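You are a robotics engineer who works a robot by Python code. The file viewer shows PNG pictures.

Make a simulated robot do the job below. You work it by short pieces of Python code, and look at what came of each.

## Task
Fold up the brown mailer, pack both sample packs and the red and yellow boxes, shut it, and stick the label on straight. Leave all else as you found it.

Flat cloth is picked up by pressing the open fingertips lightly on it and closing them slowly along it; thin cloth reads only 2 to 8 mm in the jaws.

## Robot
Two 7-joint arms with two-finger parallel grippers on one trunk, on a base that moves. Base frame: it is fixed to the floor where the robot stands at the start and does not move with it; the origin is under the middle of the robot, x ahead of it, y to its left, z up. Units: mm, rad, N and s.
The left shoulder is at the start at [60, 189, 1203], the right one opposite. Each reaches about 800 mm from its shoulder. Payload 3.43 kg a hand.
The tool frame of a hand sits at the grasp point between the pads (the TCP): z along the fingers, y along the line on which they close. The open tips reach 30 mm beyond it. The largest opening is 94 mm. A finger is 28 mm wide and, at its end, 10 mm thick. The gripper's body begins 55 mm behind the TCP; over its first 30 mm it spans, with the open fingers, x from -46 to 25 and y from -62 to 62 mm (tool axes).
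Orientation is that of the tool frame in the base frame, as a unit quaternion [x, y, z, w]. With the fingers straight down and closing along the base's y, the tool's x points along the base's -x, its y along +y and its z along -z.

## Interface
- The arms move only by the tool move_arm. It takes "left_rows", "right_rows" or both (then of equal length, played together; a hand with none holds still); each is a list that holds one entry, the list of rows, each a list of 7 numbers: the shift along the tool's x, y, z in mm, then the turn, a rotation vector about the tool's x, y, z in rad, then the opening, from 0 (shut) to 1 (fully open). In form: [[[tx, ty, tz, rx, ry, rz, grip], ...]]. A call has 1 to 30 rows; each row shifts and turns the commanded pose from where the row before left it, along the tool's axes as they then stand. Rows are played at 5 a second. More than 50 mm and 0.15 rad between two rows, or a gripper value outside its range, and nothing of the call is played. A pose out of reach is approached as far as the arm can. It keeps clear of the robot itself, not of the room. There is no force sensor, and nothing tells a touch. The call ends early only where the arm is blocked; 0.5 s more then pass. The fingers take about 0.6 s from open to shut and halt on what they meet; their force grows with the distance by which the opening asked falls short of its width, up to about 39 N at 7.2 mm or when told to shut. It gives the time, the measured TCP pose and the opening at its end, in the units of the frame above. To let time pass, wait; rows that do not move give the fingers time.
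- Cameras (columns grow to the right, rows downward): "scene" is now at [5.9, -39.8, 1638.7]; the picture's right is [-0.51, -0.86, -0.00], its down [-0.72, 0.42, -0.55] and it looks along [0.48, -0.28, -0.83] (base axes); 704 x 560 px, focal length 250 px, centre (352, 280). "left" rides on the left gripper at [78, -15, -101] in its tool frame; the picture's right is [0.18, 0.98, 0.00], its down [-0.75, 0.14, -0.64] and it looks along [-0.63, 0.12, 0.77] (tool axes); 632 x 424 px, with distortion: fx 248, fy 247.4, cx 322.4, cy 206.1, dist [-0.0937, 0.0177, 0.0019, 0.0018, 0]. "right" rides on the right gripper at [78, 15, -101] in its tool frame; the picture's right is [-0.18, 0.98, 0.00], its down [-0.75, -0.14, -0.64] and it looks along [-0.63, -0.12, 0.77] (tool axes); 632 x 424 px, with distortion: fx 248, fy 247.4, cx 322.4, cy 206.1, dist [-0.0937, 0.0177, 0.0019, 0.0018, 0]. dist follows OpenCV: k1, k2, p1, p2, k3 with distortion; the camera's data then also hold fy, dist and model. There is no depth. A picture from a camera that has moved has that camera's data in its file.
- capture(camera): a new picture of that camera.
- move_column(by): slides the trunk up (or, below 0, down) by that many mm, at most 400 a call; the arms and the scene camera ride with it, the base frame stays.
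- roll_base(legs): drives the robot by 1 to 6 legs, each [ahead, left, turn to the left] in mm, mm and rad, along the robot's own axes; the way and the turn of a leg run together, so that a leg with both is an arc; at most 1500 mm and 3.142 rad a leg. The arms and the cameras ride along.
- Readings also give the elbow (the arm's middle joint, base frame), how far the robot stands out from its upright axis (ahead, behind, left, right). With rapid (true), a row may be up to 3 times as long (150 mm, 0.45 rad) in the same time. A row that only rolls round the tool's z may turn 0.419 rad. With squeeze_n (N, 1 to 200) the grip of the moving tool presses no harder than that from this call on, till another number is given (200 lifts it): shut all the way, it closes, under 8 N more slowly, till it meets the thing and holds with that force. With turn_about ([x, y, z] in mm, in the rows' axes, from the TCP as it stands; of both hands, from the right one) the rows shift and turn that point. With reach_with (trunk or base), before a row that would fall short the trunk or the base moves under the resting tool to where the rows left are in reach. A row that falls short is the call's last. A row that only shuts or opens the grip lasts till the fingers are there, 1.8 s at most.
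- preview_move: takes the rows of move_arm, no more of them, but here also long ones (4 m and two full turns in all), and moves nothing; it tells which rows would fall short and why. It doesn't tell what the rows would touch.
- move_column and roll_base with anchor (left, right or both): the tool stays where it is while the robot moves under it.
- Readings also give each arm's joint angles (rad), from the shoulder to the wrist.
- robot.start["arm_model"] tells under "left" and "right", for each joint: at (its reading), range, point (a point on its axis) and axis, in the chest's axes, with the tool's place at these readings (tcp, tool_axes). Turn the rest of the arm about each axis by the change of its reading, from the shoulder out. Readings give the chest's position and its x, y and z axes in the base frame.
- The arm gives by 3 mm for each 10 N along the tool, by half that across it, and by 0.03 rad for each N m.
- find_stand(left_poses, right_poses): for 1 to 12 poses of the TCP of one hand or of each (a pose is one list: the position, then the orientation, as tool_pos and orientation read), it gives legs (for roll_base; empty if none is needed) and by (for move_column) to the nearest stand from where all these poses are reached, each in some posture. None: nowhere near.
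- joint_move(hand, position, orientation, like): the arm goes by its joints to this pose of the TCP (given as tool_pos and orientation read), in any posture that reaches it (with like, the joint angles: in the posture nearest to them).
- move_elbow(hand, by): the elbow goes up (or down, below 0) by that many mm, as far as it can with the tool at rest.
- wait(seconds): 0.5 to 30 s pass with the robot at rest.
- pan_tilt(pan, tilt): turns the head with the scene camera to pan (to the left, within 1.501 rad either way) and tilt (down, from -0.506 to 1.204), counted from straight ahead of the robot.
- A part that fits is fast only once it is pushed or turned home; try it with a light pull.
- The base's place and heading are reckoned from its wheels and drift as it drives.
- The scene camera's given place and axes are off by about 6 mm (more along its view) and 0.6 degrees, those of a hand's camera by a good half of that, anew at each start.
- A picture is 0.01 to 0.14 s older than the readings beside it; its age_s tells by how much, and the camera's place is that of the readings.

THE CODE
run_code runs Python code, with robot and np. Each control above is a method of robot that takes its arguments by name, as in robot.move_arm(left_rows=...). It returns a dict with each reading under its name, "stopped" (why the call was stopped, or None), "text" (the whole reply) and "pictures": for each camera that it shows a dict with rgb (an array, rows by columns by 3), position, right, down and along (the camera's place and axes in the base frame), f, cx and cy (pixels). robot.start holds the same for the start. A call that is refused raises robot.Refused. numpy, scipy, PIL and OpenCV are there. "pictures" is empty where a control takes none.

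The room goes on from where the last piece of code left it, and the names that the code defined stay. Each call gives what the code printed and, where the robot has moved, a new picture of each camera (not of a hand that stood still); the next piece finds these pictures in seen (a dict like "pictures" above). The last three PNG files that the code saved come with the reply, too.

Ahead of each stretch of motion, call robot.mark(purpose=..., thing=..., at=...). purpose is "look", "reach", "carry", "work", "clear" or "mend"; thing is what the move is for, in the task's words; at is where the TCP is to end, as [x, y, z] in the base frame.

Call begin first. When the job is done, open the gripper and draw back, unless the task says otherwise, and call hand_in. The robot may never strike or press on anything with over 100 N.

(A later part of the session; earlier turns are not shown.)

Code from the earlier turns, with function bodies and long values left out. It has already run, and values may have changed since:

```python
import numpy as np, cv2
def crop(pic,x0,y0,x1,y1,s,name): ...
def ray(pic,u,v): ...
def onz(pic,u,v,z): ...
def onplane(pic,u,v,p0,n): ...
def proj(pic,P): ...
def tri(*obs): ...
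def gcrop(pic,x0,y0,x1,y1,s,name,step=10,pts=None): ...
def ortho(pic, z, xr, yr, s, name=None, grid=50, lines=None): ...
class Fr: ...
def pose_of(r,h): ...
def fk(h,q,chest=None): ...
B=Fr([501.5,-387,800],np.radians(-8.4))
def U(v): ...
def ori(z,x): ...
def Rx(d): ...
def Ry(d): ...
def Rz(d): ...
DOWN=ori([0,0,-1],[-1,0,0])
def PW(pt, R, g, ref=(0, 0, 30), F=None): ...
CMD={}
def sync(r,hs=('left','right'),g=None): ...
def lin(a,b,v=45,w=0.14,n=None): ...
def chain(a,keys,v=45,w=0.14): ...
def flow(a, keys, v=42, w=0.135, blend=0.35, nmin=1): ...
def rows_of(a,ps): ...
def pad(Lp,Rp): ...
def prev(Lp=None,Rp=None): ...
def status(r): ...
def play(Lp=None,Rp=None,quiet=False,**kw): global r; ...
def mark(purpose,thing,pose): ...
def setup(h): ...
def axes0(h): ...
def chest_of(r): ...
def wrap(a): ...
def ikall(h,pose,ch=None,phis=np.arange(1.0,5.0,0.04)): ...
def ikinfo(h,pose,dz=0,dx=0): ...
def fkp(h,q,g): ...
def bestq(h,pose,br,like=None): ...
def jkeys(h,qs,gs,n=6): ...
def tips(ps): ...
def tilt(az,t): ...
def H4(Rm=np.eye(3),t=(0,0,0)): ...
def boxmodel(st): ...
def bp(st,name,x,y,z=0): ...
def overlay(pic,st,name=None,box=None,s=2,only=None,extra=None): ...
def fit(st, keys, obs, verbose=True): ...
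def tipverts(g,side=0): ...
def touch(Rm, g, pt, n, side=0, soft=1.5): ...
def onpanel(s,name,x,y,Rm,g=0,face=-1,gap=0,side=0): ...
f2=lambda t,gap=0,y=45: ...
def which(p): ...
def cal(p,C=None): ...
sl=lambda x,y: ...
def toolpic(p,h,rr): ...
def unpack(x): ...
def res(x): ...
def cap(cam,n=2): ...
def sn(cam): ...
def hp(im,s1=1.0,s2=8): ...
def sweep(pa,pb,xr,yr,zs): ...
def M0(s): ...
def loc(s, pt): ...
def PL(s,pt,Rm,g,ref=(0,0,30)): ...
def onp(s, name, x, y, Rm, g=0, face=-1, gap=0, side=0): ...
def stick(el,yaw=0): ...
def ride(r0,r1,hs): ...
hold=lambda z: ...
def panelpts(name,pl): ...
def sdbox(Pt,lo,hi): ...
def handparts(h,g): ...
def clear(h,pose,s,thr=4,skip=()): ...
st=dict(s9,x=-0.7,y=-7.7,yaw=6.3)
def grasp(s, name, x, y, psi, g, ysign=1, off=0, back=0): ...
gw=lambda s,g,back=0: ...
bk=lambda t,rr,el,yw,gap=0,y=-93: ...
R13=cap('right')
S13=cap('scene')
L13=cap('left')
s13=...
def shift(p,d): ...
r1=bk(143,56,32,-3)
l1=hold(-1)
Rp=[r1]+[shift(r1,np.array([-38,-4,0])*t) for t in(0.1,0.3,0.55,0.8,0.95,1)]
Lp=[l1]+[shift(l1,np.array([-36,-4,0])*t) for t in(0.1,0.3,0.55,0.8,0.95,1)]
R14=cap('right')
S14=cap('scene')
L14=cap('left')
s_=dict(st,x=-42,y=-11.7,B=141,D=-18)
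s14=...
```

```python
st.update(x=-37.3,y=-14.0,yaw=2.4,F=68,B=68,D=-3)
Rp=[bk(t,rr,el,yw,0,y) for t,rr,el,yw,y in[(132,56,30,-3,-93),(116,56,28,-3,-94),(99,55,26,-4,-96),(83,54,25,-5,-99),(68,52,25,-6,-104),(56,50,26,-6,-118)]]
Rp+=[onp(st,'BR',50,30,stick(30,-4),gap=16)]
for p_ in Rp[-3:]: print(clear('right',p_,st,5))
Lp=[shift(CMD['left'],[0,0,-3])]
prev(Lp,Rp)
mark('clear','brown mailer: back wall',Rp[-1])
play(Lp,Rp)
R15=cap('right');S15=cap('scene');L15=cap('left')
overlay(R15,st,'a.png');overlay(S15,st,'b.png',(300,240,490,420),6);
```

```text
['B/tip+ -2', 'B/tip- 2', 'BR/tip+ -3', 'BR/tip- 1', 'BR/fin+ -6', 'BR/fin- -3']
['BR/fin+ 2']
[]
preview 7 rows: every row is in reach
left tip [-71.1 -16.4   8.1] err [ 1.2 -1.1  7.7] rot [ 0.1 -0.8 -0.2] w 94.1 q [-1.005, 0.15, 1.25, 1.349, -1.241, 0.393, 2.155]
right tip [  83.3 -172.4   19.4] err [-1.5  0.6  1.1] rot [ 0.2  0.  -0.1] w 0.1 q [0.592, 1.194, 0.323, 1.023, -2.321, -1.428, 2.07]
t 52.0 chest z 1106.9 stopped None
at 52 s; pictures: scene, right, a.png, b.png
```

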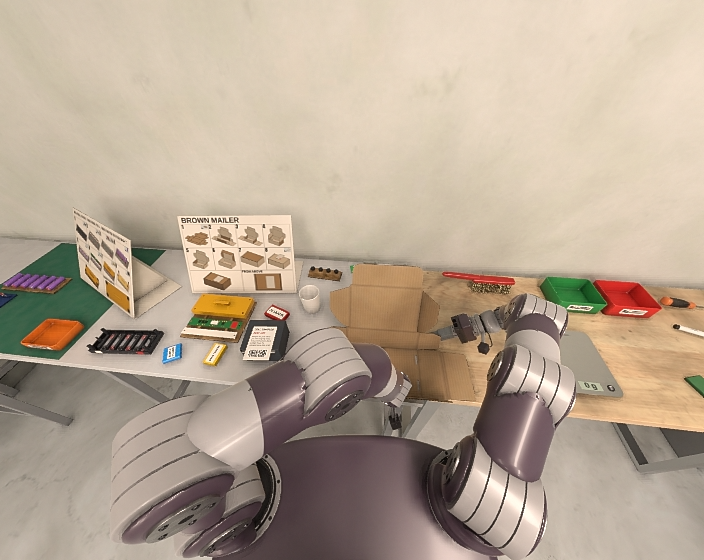

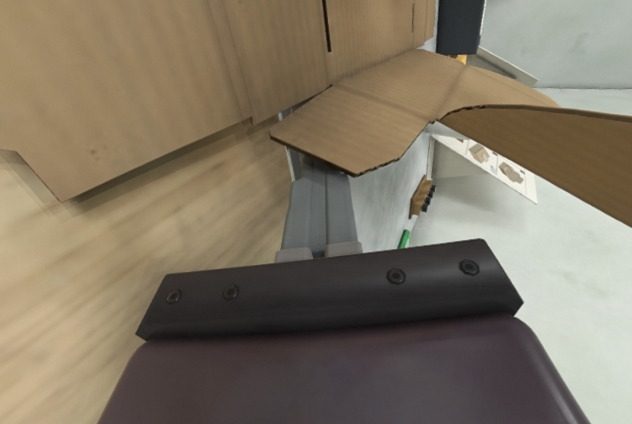

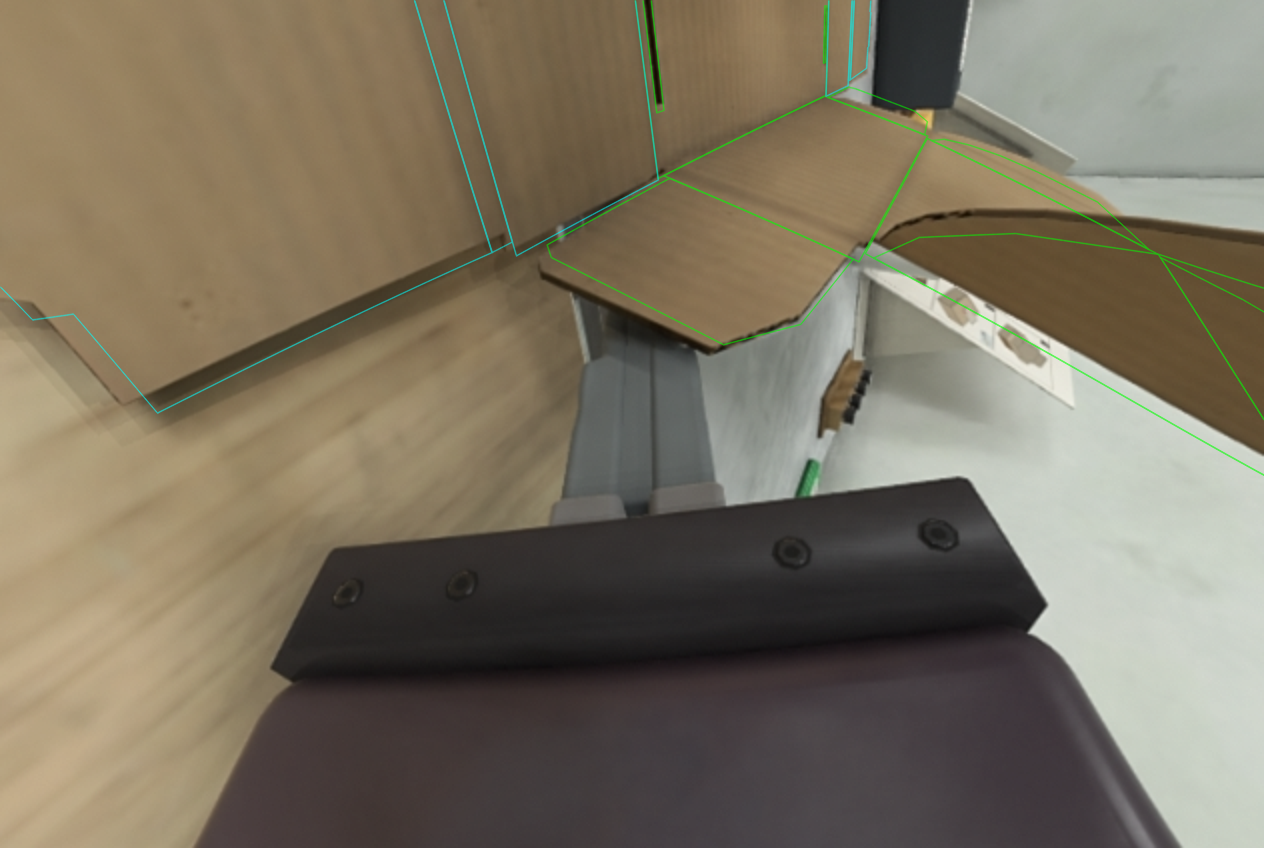

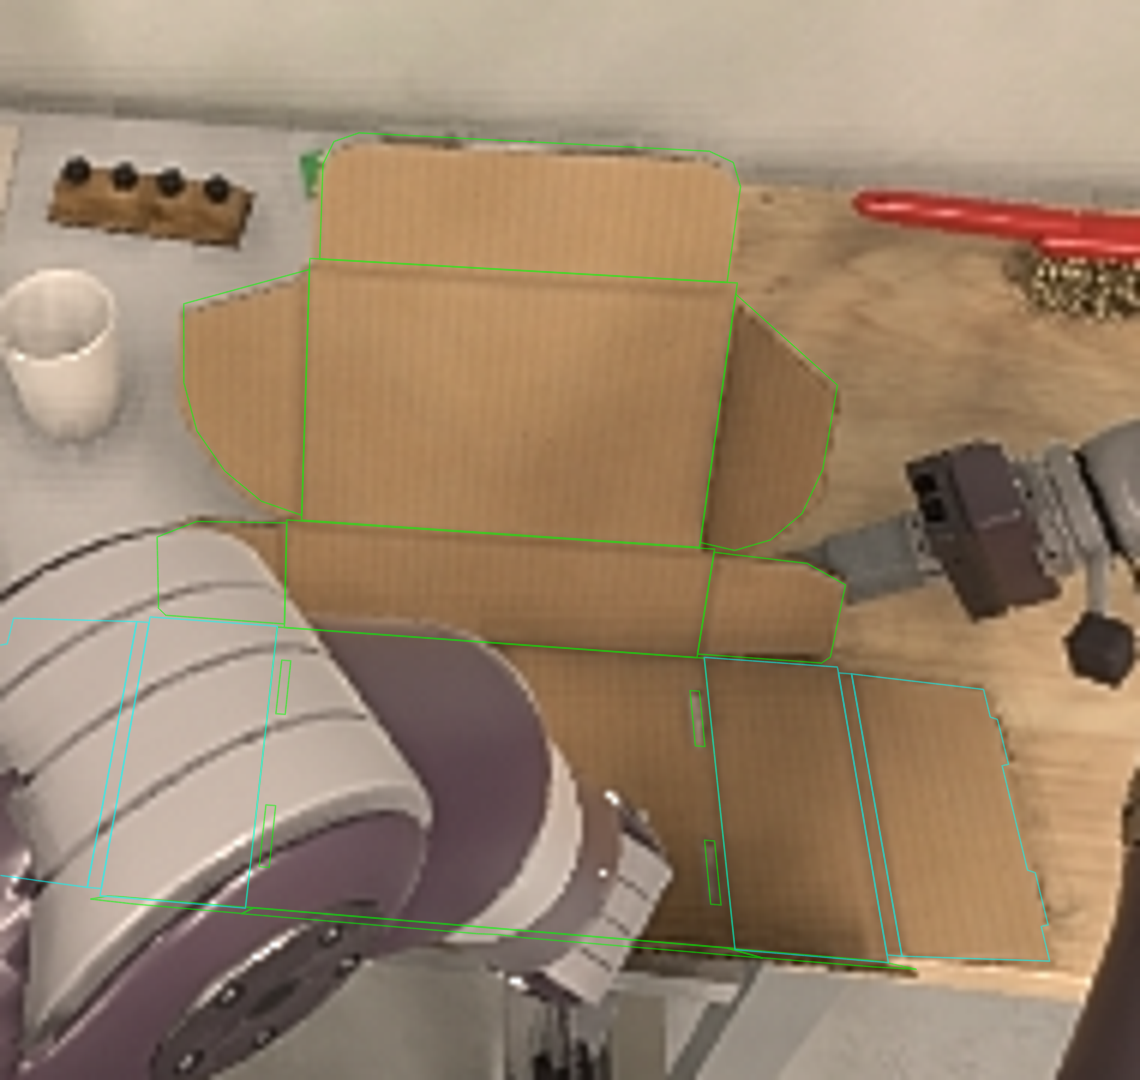

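```python
st=fit(dict(st,BR=-4),['B','D','BR','WR'],[(R15,'B',(72,-114,1.5),(430,121)),(R15,'BR',(71,55,1.5),(356,173)),(R15,'BR',(71,7,1.5),(271,135)),(R15,'B',(72,114,1.5),(464,66)),(S15,'D',(152,-106,1.5),(422.7,289)),(S15,'D',(152,106,1.5),(351.5,284.7)),(S15,'WR',(64,123,0),(439.3,305))])
OBST={'disp':((-48,296,0),(100,420,84)),'mug':((150,190,0),(240,282,100))}
def partpts(h,pose):
    p=B.b(pose[0]);Rm=B.R.T@pose[1];o={}
    for pn,(lo,hi) in handparts(h,pose[2]).items():
        g=np.stack(np.meshgrid(*[np.linspace(lo[i],hi[i],max(2,int((hi[i]-lo[i])/10)+1)) for i in range(3)]),-1).reshape(-1,3);o[pn]=g@Rm.T+p
    return o
def clear2(h,pose,other=None,thr=8):
    out=[];PP=partpts(h,pose)
    for pn,Q in PP.items():
        for k,(lo,hi) in OBST.items():
            d=sdbox(Q,lo,hi).min()
            if d<thr: out.append('%s/%s %.0f'%(k,pn,d))
    if other is not None:
        oh='left' if h=='right' else 'right';p=B.b(other[0]);Rm=B.R.T@other[1];best=(999,)
        for on,(lo,hi) in handparts(oh,other[2]).items():
            for pn,Q in PP.items():
                best=min(best,(sdbox((Q-p)@Rm,lo,hi).min(),on,pn))
        if best[0]<thr+17: out.append('HAND %s/%s %.0f'%(best[1],best[2],best[0]))
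    return out
sg=dict(st,x=-43,y=-14,yaw=6.8)
holdL=lambda z,x=-64:PL(sg,[x,52,z],DOWN,1)
def chk(h,pose,s,other=None,thr=3): return [x for x in clear(h,pose,s,thr) if 'tip' not in x or 'bench' in x]+clear2(h,pose,other)
eb=[(0,30,-3),(18,32,0),(38,35,6),(58,38,14),(78,41,23),(97,44,32),(115,46,40),(130,47,46),(142,48,50),(155,48,54),(165,48,56)]
ebp=lambda e,el,yw,s=None,gap=0:onp(dict(s or sg,BR=e),'BR',48,24,stick(el,yw),gap=gap)
for q in eb: print(q,chk('right',ebp(*q),dict(sg,BR=q[0]),holdL(3)))
ef=[(0,45,8),(25,45,6),(50,45,4),(75,46,0),(100,48,0),(120,50,-2),(140,52,-5),(160,54,-10)]
efp=lambda e,el,yw,s=None,gap=0:onp(dict(s or sg,FR=e),'FR',48,-24,stick(el,yw),gap=gap)
for q in ef: print(q,chk('right',efp(*q),dict(sg,FR=q[0],BR=70),holdL(3)))
```

```text
{'B': 70.4, 'D': -3.1, 'BR': -4.4, 'WR': 50.2} res [ 2.3  3.   4.5  1.7  4.1 -0.3  1.1 -2.1  0.3 -0.8 -0.7 -0.7  0.3  0.7]
(0, 30, -3) ['BR/fin+ -4', 'BR/fin- 1']
(18, 32, 0) ['BR/fin+ -1']
(38, 35, 6) []
(58, 38, 14) []
(78, 41, 23) []
(97, 44, 32) []
(115, 46, 40) []
(130, 47, 46) []
(142, 48, 50) []
(155, 48, 54) []
(165, 48, 56) ['HAND body/cam 20']
(0, 45, 8) ['FR/fin+ -8', 'FR/fin- -2']
(25, 45, 6) ['FR/fin+ -2']
(50, 45, 4) []
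(75, 46, 0) []
(100, 48, 0) []
(120, 50, -2) []
(140, 52, -5) []
(160, 54, -10) []
at 52 s; pictures: none, as the robot has not moved
```

```python
c=CMD['left']
Lp=flow(c,[shift(c,[0,0,17]),PL(st,[-48,50,14],Ry(-4)@DOWN,1),PL(st,[-58,52,8],DOWN,1)],nmin=6)
Lp+=lin(Lp[-1],holdL(8,-64),n=3)+[holdL(5,-60),holdL(-5,-60)]
for p_ in Lp[:7]: print(chk('left',p_,st))
prev(Lp,None)
mark('work','brown mailer: hold the base',Lp[-1])
play(Lp,None)
R16=cap('right');S16=cap('scene');L16=cap('left')
overlay(R16,sg,'a.png');overlay(S16,sg,'b.png',(300,240,490,420),6);overlay(L16,sg,'c.png');
```

```text
[]
[]
[]
[]
[]
[]
[]
preview 11 rows: every row is in reach
left tip [-109.1   31.1    2. ] err [-0.5  0.5  7. ] rot [ 0.  -0.2 -0.1] w 94.1 q [-0.742, 0.737, 0.145, 2.101, -0.002, 0.157, 0.737]
right tip [  83.6 -172.2   19.2] err [-1.3  0.8  1. ] rot [-0.1  0.1 -0.2] w 0.1 q [0.59, 1.192, 0.325, 1.023, -2.321, -1.424, 2.072]
t 54.7 chest z 1107.2 stopped None
at 55 s; pictures: scene, left, a.png, b.png, c.png
```

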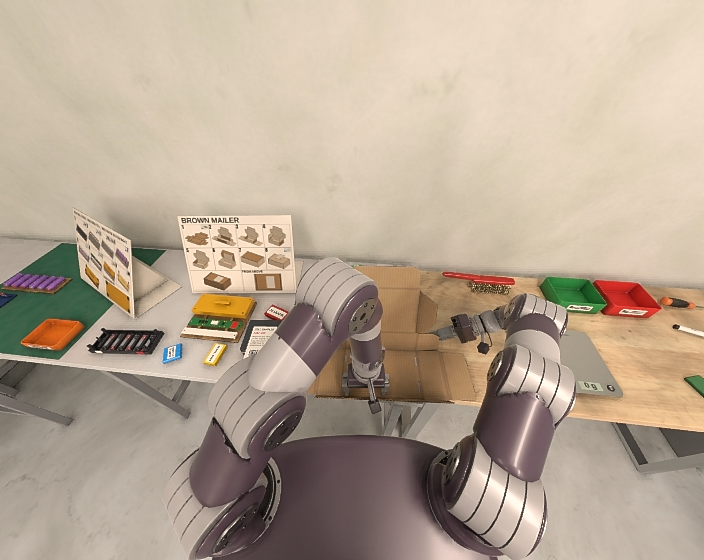

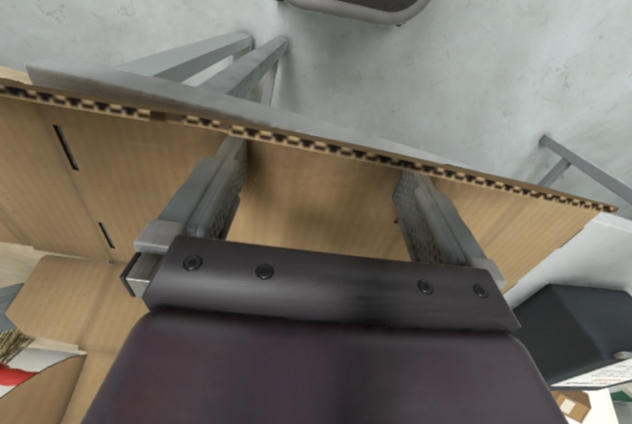

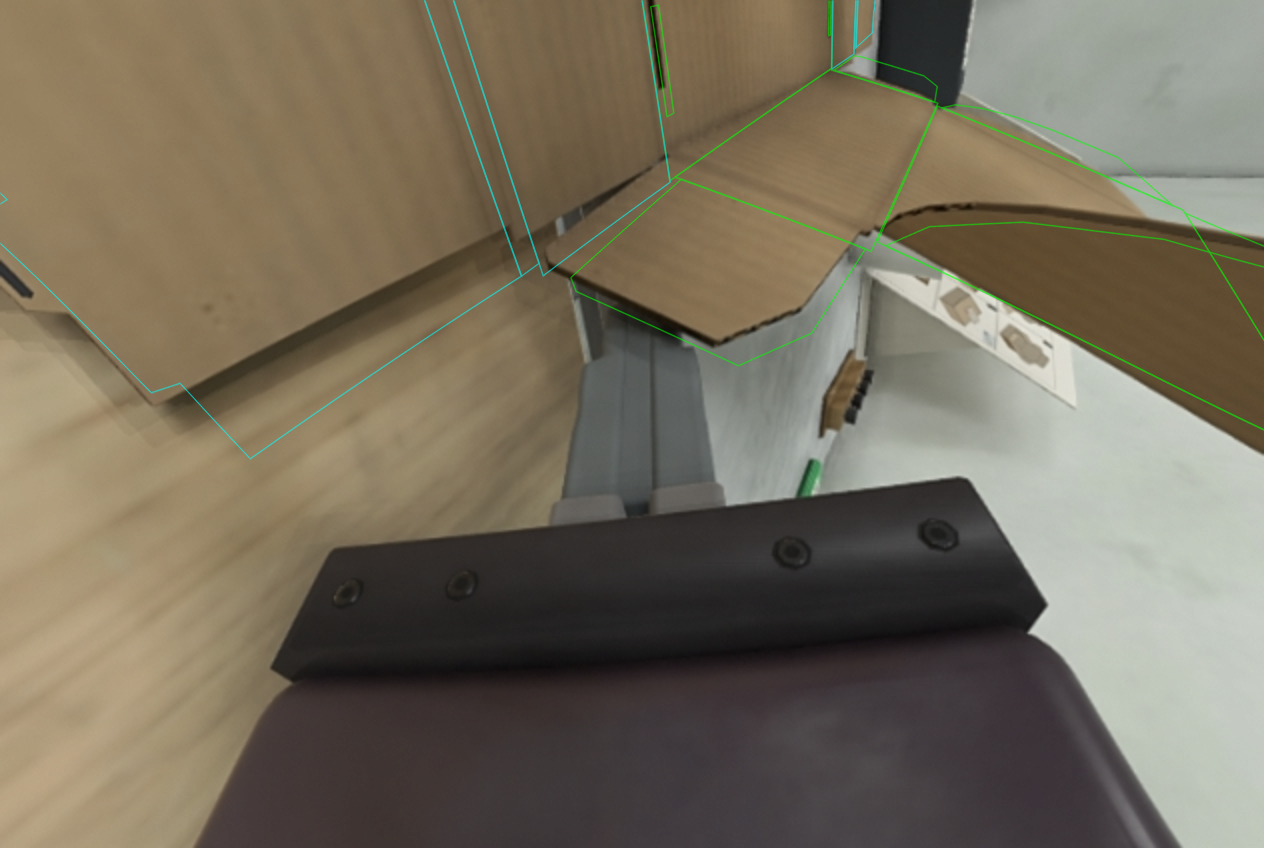

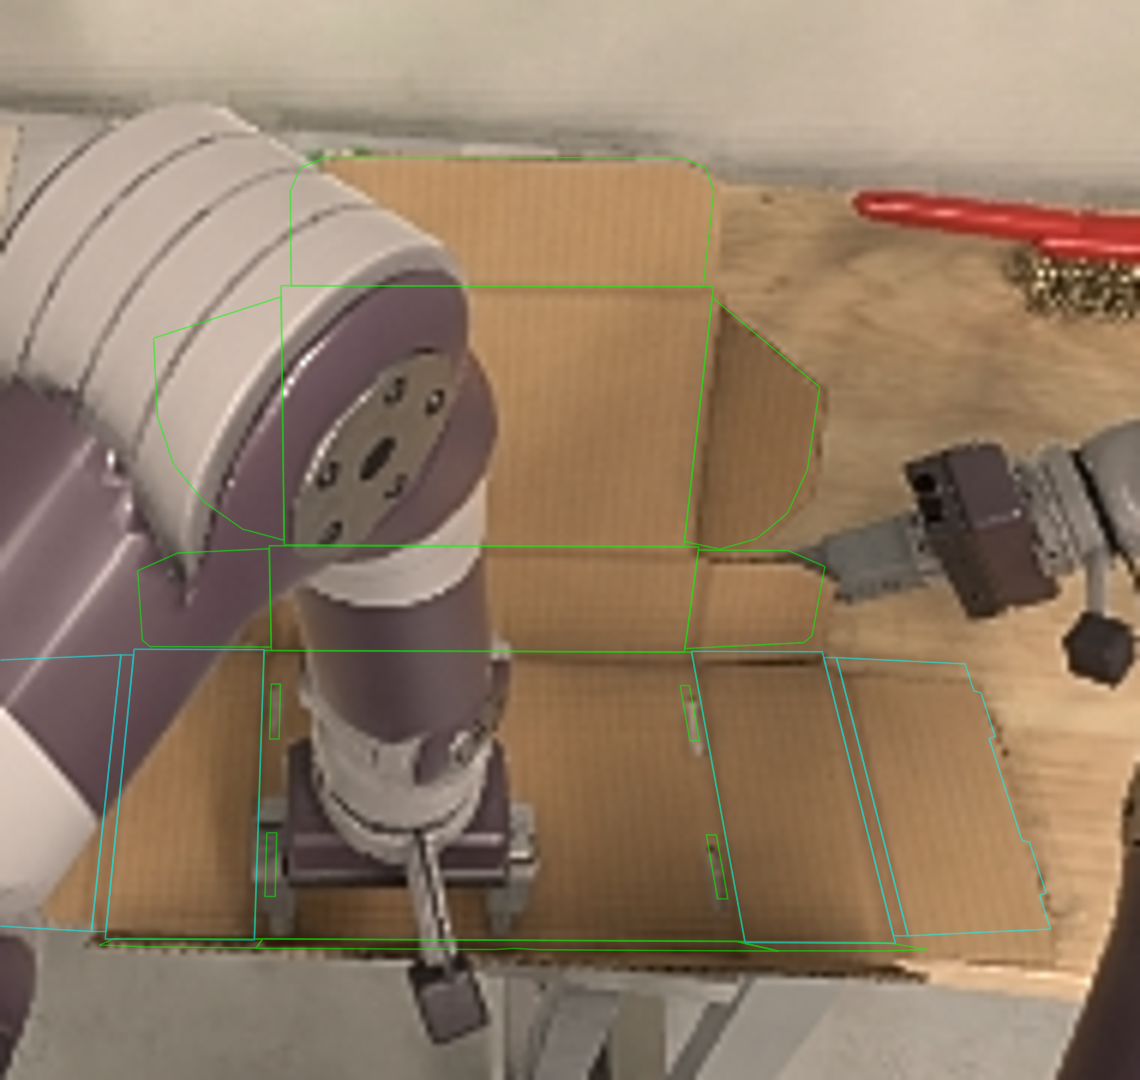

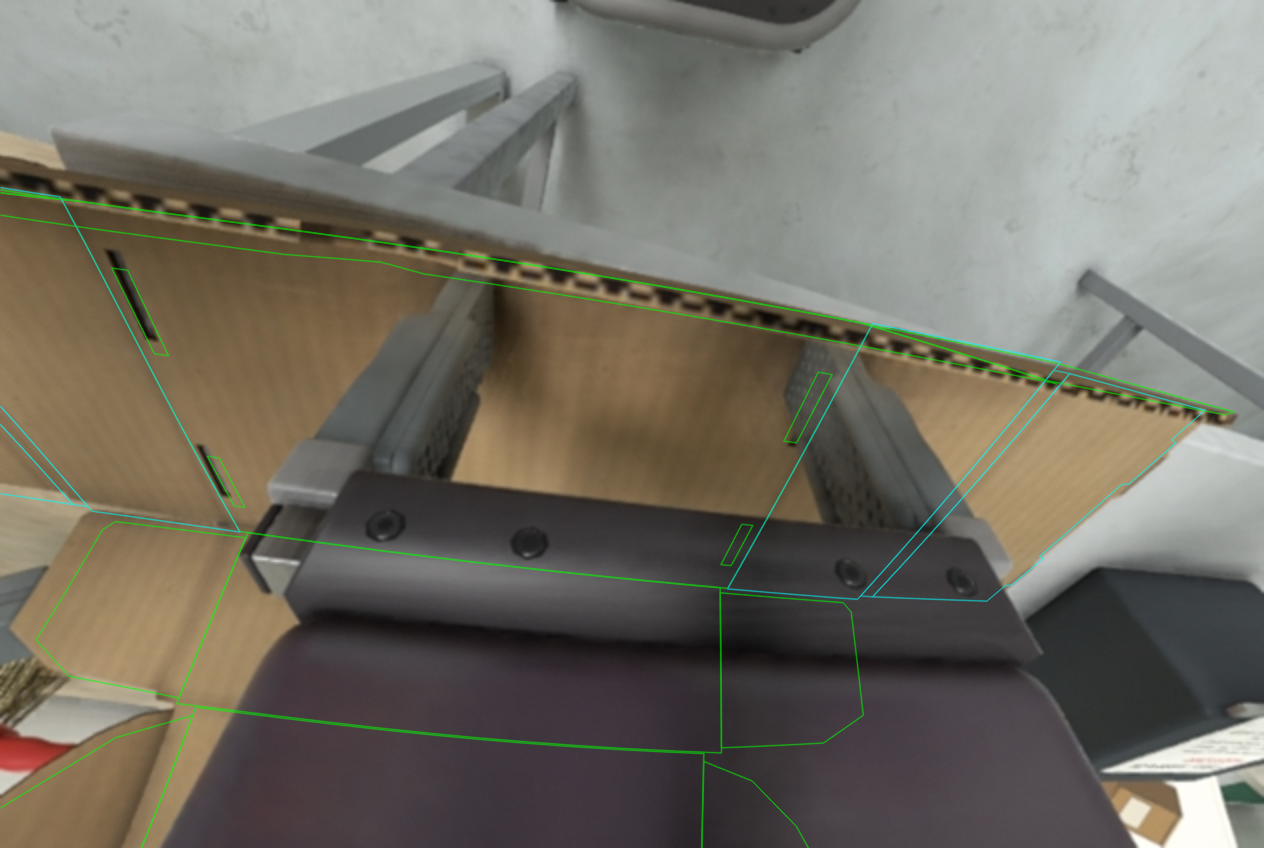

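```python
st=fit(dict(sg),['x','y','yaw','F'],[(L16,*sl(-56.5,-111),(57.5,125)),(L16,*sl(-25,-111),(76,170)),(L16,*sl(25,-111),(101,222.5)),(L16,*sl(56.5,-111),(113,248)),(L16,*sl(-25,111),(396,223)),(R16,*sl(56.5,-111),(330,44)),(R16,'IR',(69.5,70,1.5),(78,201)),(L16,'F',(63,0,0),(160,115))])
eb=[(0,30,-3),(16,31,0),(34,34,5),(53,37,12),(72,40,20),(90,43,28),(107,45,36),(122,46,43),(133,47,47),(139,47,49)]
Rp=[ebp(*q,s=st) for q in eb]
for q,p_ in zip(eb,Rp): print(q,chk('right',p_,dict(st,BR=q[0]),CMD['left']))
prev(None,Rp)
```

```text
{'x': -49.9, 'y': -18.8, 'yaw': 5.7, 'F': 70.4} res [-12.6  -6.   -8.4  -4.7  -6.   -2.5  -4.3  -1.8  -2.7  -6.9   0.8  -1.5   3.6  11.   20.1   0.7]
(0, 30, -3) ['BR/fin+ -4', 'BR/fin- 1']
(16, 31, 0) ['BR/fin+ -1']
(34, 34, 5) ['BR/fin+ 3']
(53, 37, 12) []
(72, 40, 20) []
(90, 43, 28) []
(107, 45, 36) []
(122, 46, 43) []
(133, 47, 47) []
(139, 47, 49) []
preview 10 rows: every row is in reach
at 55 s; pictures: scene
```

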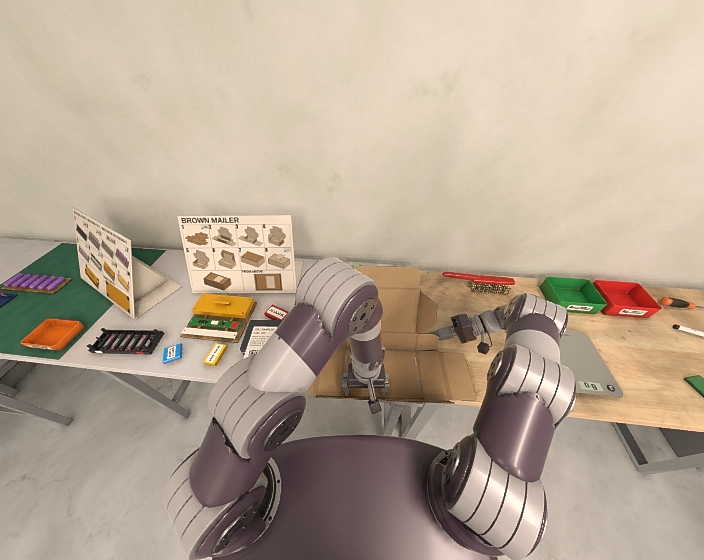

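```python
st=fit(dict(sg,F=68),['x','y','yaw','OR'],[(L16,*sl(-56.5,-111),(57.5,125)),(L16,*sl(-25,-111),(76,170)),(L16,*sl(25,-111),(101,222.5)),(L16,*sl(56.5,-111),(113,248)),(L16,*sl(-25,111),(396,223)),(R16,*sl(56.5,-111),(330,44)),(R16,'IR',(69.5,70,1.5),(78,201)),(L16,'BR',(71,55,1.5),(6,314))])
Rp=[ebp(*q,s=st) for q in eb]
mark('work','brown mailer: right back ear',Rp[-1])
play(None,Rp)
R17=cap('right');L17=cap('left')
s_=dict(st,BR=139)
overlay(R17,s_,'a.png');overlay(L17,s_,'c.png');
```

```text
{'x': -45.6, 'y': -14.7, 'yaw': 4.6, 'OR': -4.1} res [-2.3 -0.2 -0.6 -0.2 -0.7  0.6 -0.2  0.7 -1.   0.6  3.4  2.4  2.  -2.  -3.5 -0.4]
left tip [-109.1   31.1    2. ] err [-0.5  0.5  7. ] rot [ 0.  -0.2 -0.1] w 94.1 q [-0.742, 0.737, 0.145, 2.1, -0.005, 0.159, 0.742]
right tip [ 11.5 -92.2  37.2] err [0.3 0.2 0.9] rot [-0.  -0.  -0.2] w 0.1 q [0.347, 0.257, 0.984, 1.902, -1.014, -0.752, 1.566]
t 57.6 chest z 1107.4 stopped None
at 58 s; pictures: scene, right, a.png, c.png
```

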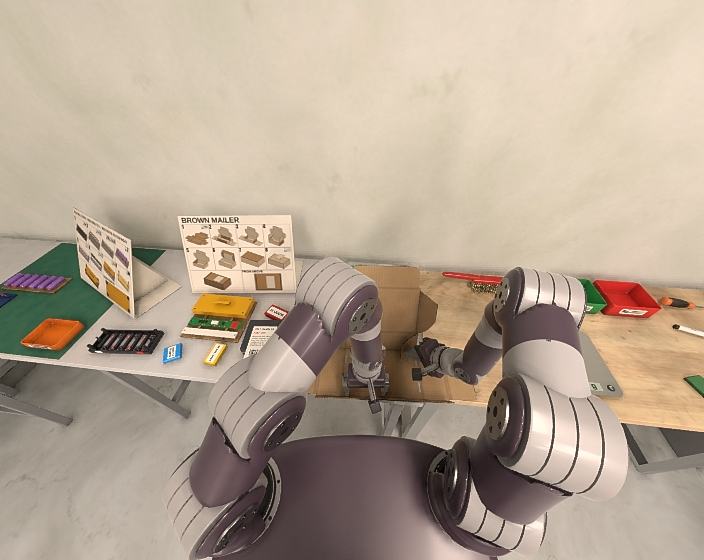

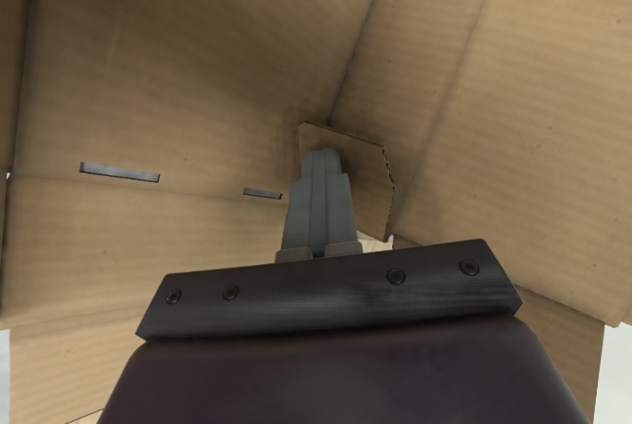

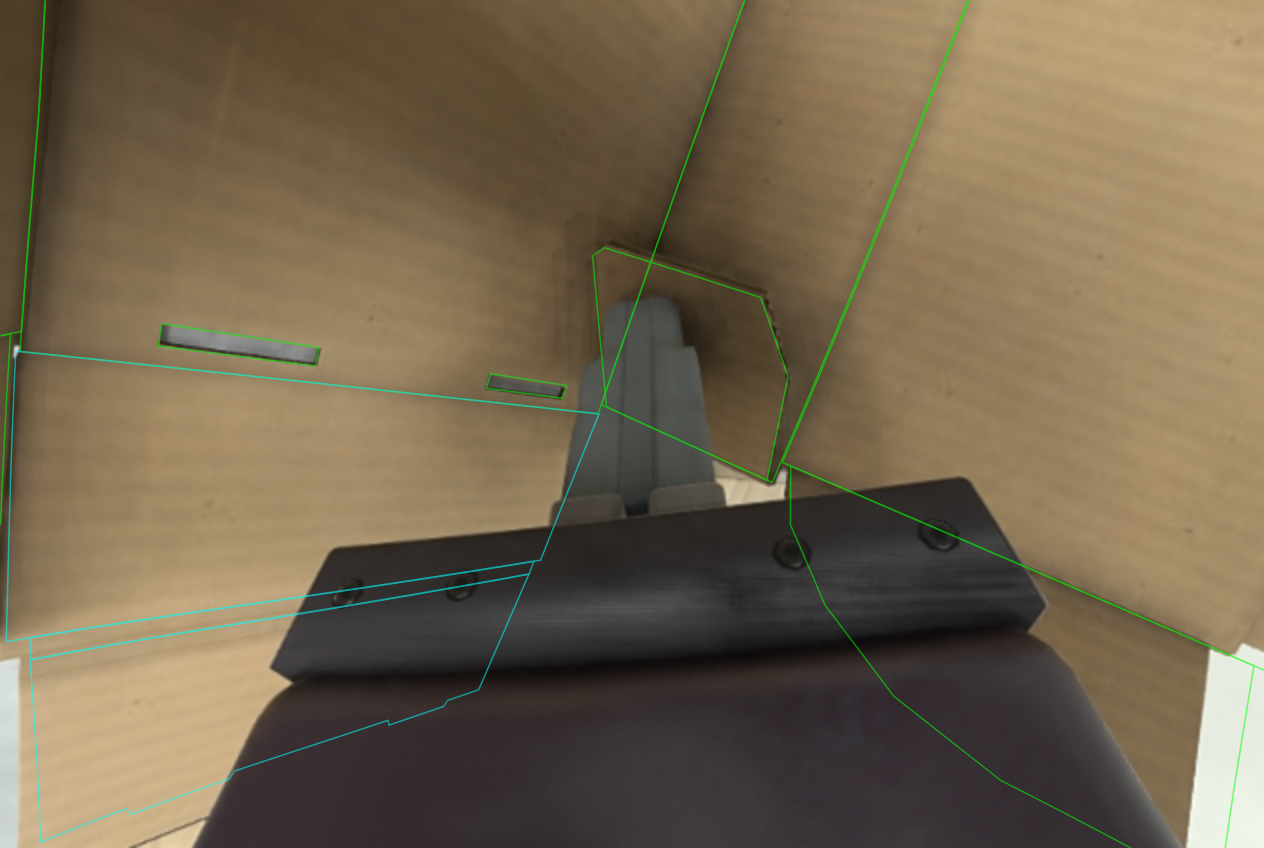

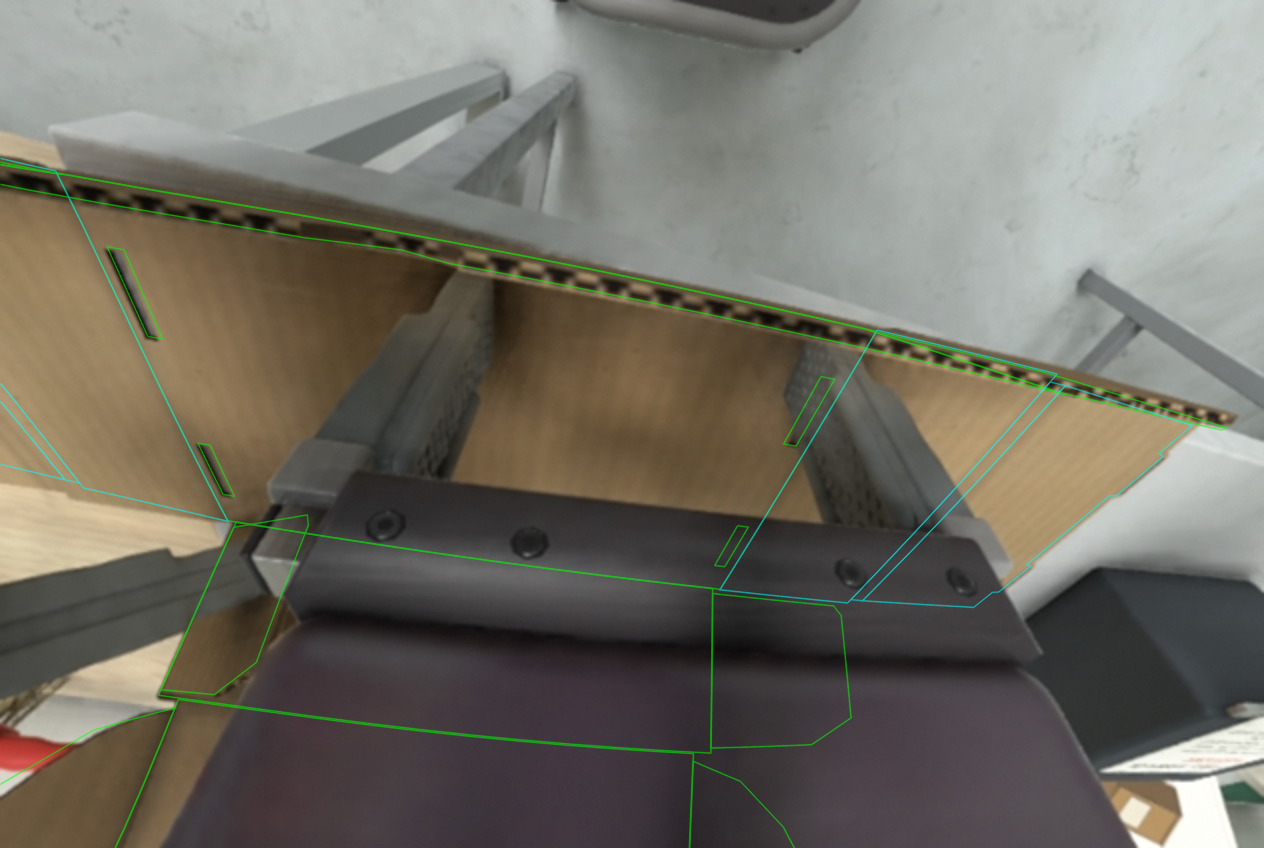

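```python
eb2=[(150,48,52),(161,48,54),(170,48,55),(173,48,55)]
Rp=[ebp(*q,s=st) for q in eb2]
for q,p_ in zip(eb2,Rp): print(q,chk('right',p_,dict(st,BR=q[0]),CMD['left']))
play(None,Rp)
R18=cap('right');L18=cap('left')
s_=dict(st,BR=173)
overlay(R18,s_,'a.png');overlay(L18,s_,'c.png');
```

```text
(150, 48, 52) []
(161, 48, 54) ['HAND body/cam 24']
(170, 48, 55) ['HAND body/cam 19']
(173, 48, 55) ['HAND body/cam 19']
left tip [-109.1   31.1    2. ] err [-0.5  0.5  7. ] rot [ 0.  -0.2 -0.1] w 94.1 q [-0.742, 0.737, 0.145, 2.1, -0.005, 0.159, 0.742]
right tip [ 29.9 -76.5  30.1] err [-0.1 -0.1  1. ] rot [-0.1  0.1 -0.2] w 0.1 q [0.215, 0.258, 1.009, 1.859, -0.791, -0.721, 1.587]
t 58.9 chest z 1107.4 stopped None
at 59 s; pictures: scene, right, a.png, c.png
```

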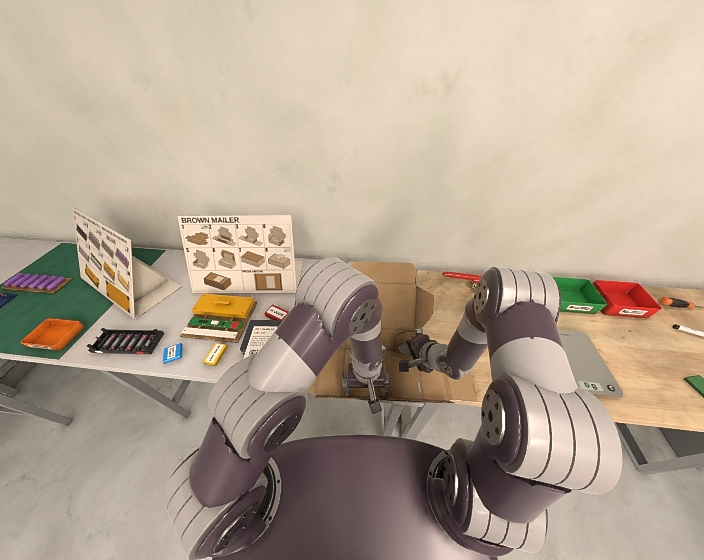

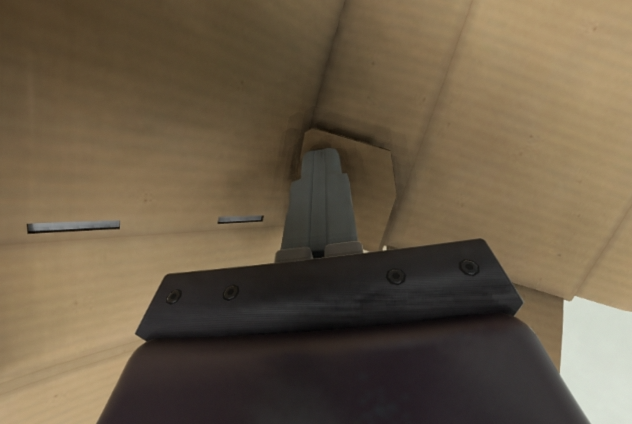

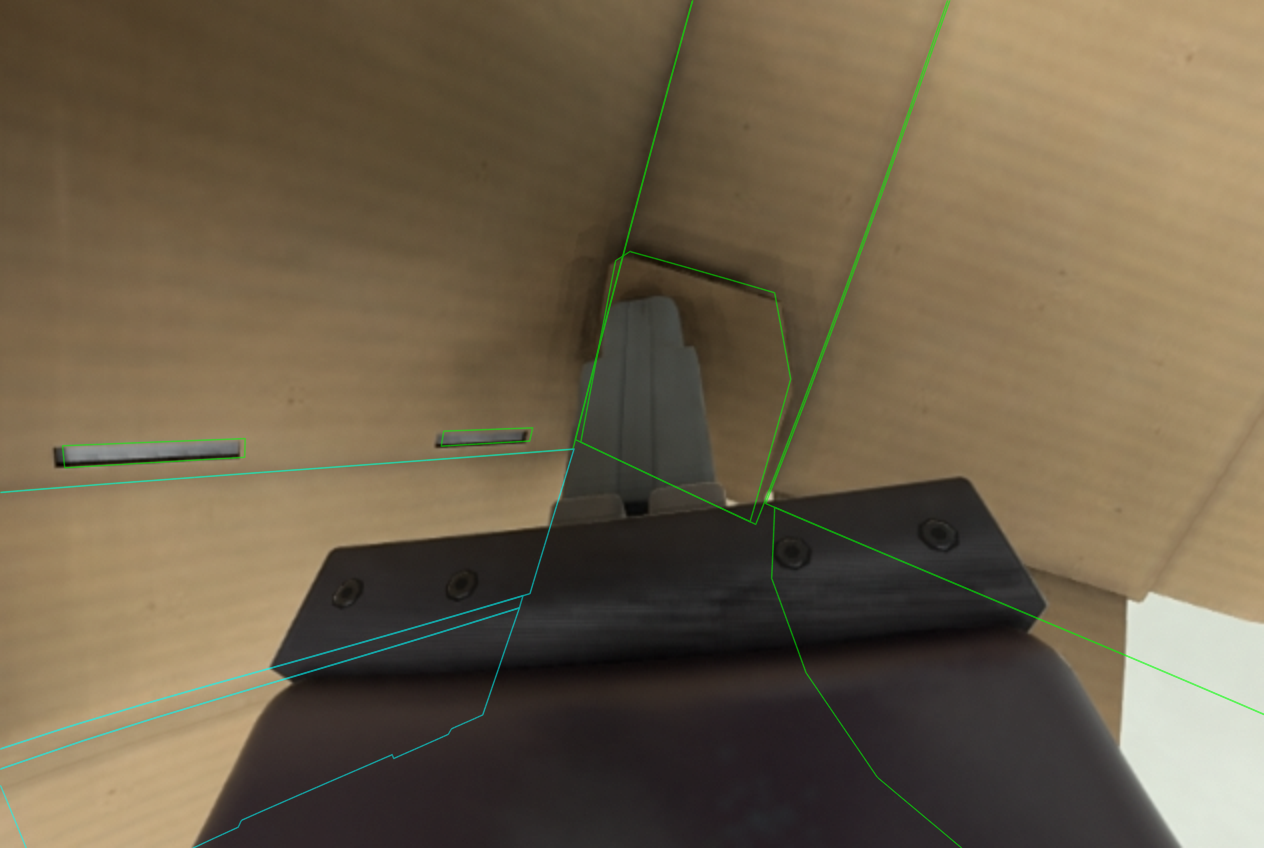

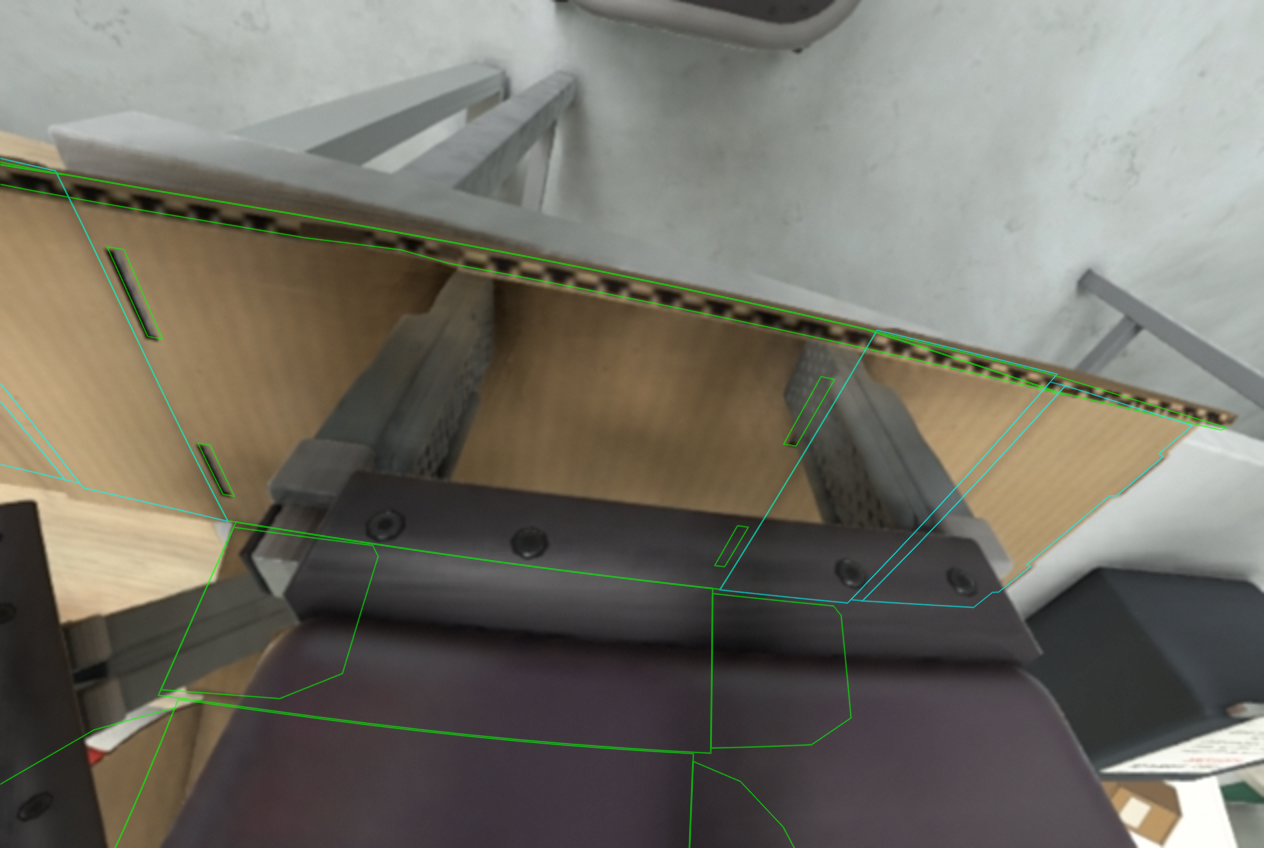

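```python
fit(dict(st,BR=165,B=65),['B','BR'],[(R18,'BR',(71,55,-1.5),(391,151)),(R18,'BR',(71,7,-1.5),(313,129)),(L18,'B',(72,-114,0),(86,349)),(R18,'B',(72,-114,0),(386,248))])
ef=[(0,42,24),(18,43,19),(38,44,13),(58,45,7),(78,46,2),(98,48,0),(117,50,-2),(135,52,-5),(151,53,-8),(164,54,-11),(174,54,-13)]
Rp=[ebp(*q,s=st) for q in [(152,48,50),(128,47,43),(103,45,36),(78,44,30)]]
Rp+=flow(Rp[-1],[PL(st,[-12,-190,48],stick(43,26),0),PL(st,[-92,-212,32],stick(42,24),0),efp(*ef[0],s=st,gap=9)],v=40)
s_=dict(st,BR=80)
for p_ in Rp[3:]: print(chk('right',p_,s_,CMD['left']),clear('right',p_,s_,4))
for q in ef: print(q,chk('right',efp(*q,s=st),dict(s_,FR=q[0]),CMD['left']))
prev(None,Rp+[efp(*q,s=st) for q in ef])
```

```text
{'B': 59.1, 'BR': 166.1} res [-0.5 -0.4 -0.7 -1.2  4.2 -3.8 -5.7  5.9]
[] ['BR/tip+ 2']
[] []
[] []
[] []
[] []
[] ['FR/tip+ 3']
[] []
(0, 42, 24) ['FR/fin+ -4', 'FR/fin- 3']
(18, 43, 19) ['FR/fin+ -0']
(38, 44, 13) []
(58, 45, 7) []
(78, 46, 2) []
(98, 48, 0) []
(117, 50, -2) []
(135, 52, -5) []
(151, 53, -8) []
(164, 54, -11) []
(174, 54, -13) []
preview 21 rows: every row is in reach
at 59 s; pictures: scene
```

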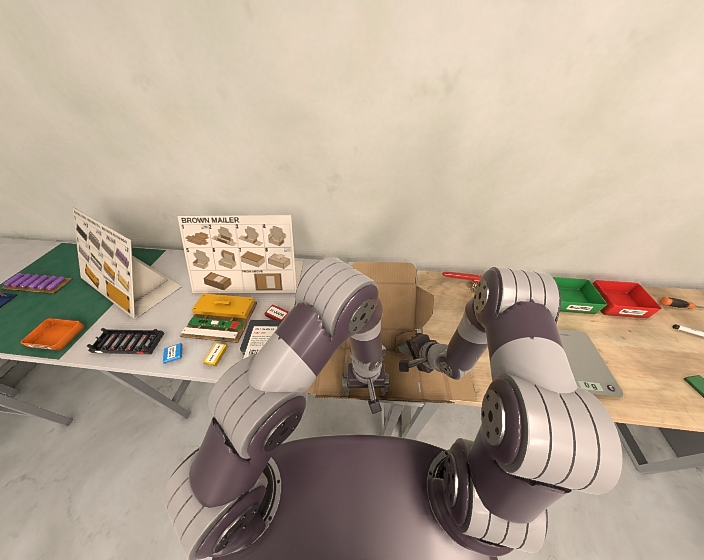

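```python
Rp=[ebp(*q,s=st) for q in [(152,48,50),(128,47,43),(103,45,36),(78,44,30)]]
Rp+=flow(Rp[-1],[PL(st,[-12,-192,48],stick(43,26),0),PL(st,[-98,-220,32],stick(42,24),0),efp(*ef[0],s=st,gap=10)],v=40)
mark('reach','brown mailer: right front ear',Rp[-1])
play(None,Rp)
L19=cap('left');S19=cap('scene');R19=cap('right')
overlay(L19,s_,'a.png');overlay(S19,s_,'b.png',(300,240,490,420),6);
```

```text
left tip [-110.7   30.3    2.5] err [-2.  -0.2  7.5] rot [-0.1 -0.  -0.3] w 93.9 q [-0.742, 0.721, 0.14, 2.108, 0.005, 0.173, 0.726]
right tip [-141.2 -183.1   14.6] err [-0.9  1.8  0. ] rot [-0.1 -0.2 -0.2] w 0.1 q [1.098, 0.49, 0.838, 1.95, -2.087, -0.761, 1.405]
t 61.4 chest z 1101.6 stopped None
at 61 s; pictures: scene, right, a.png, b.png
```

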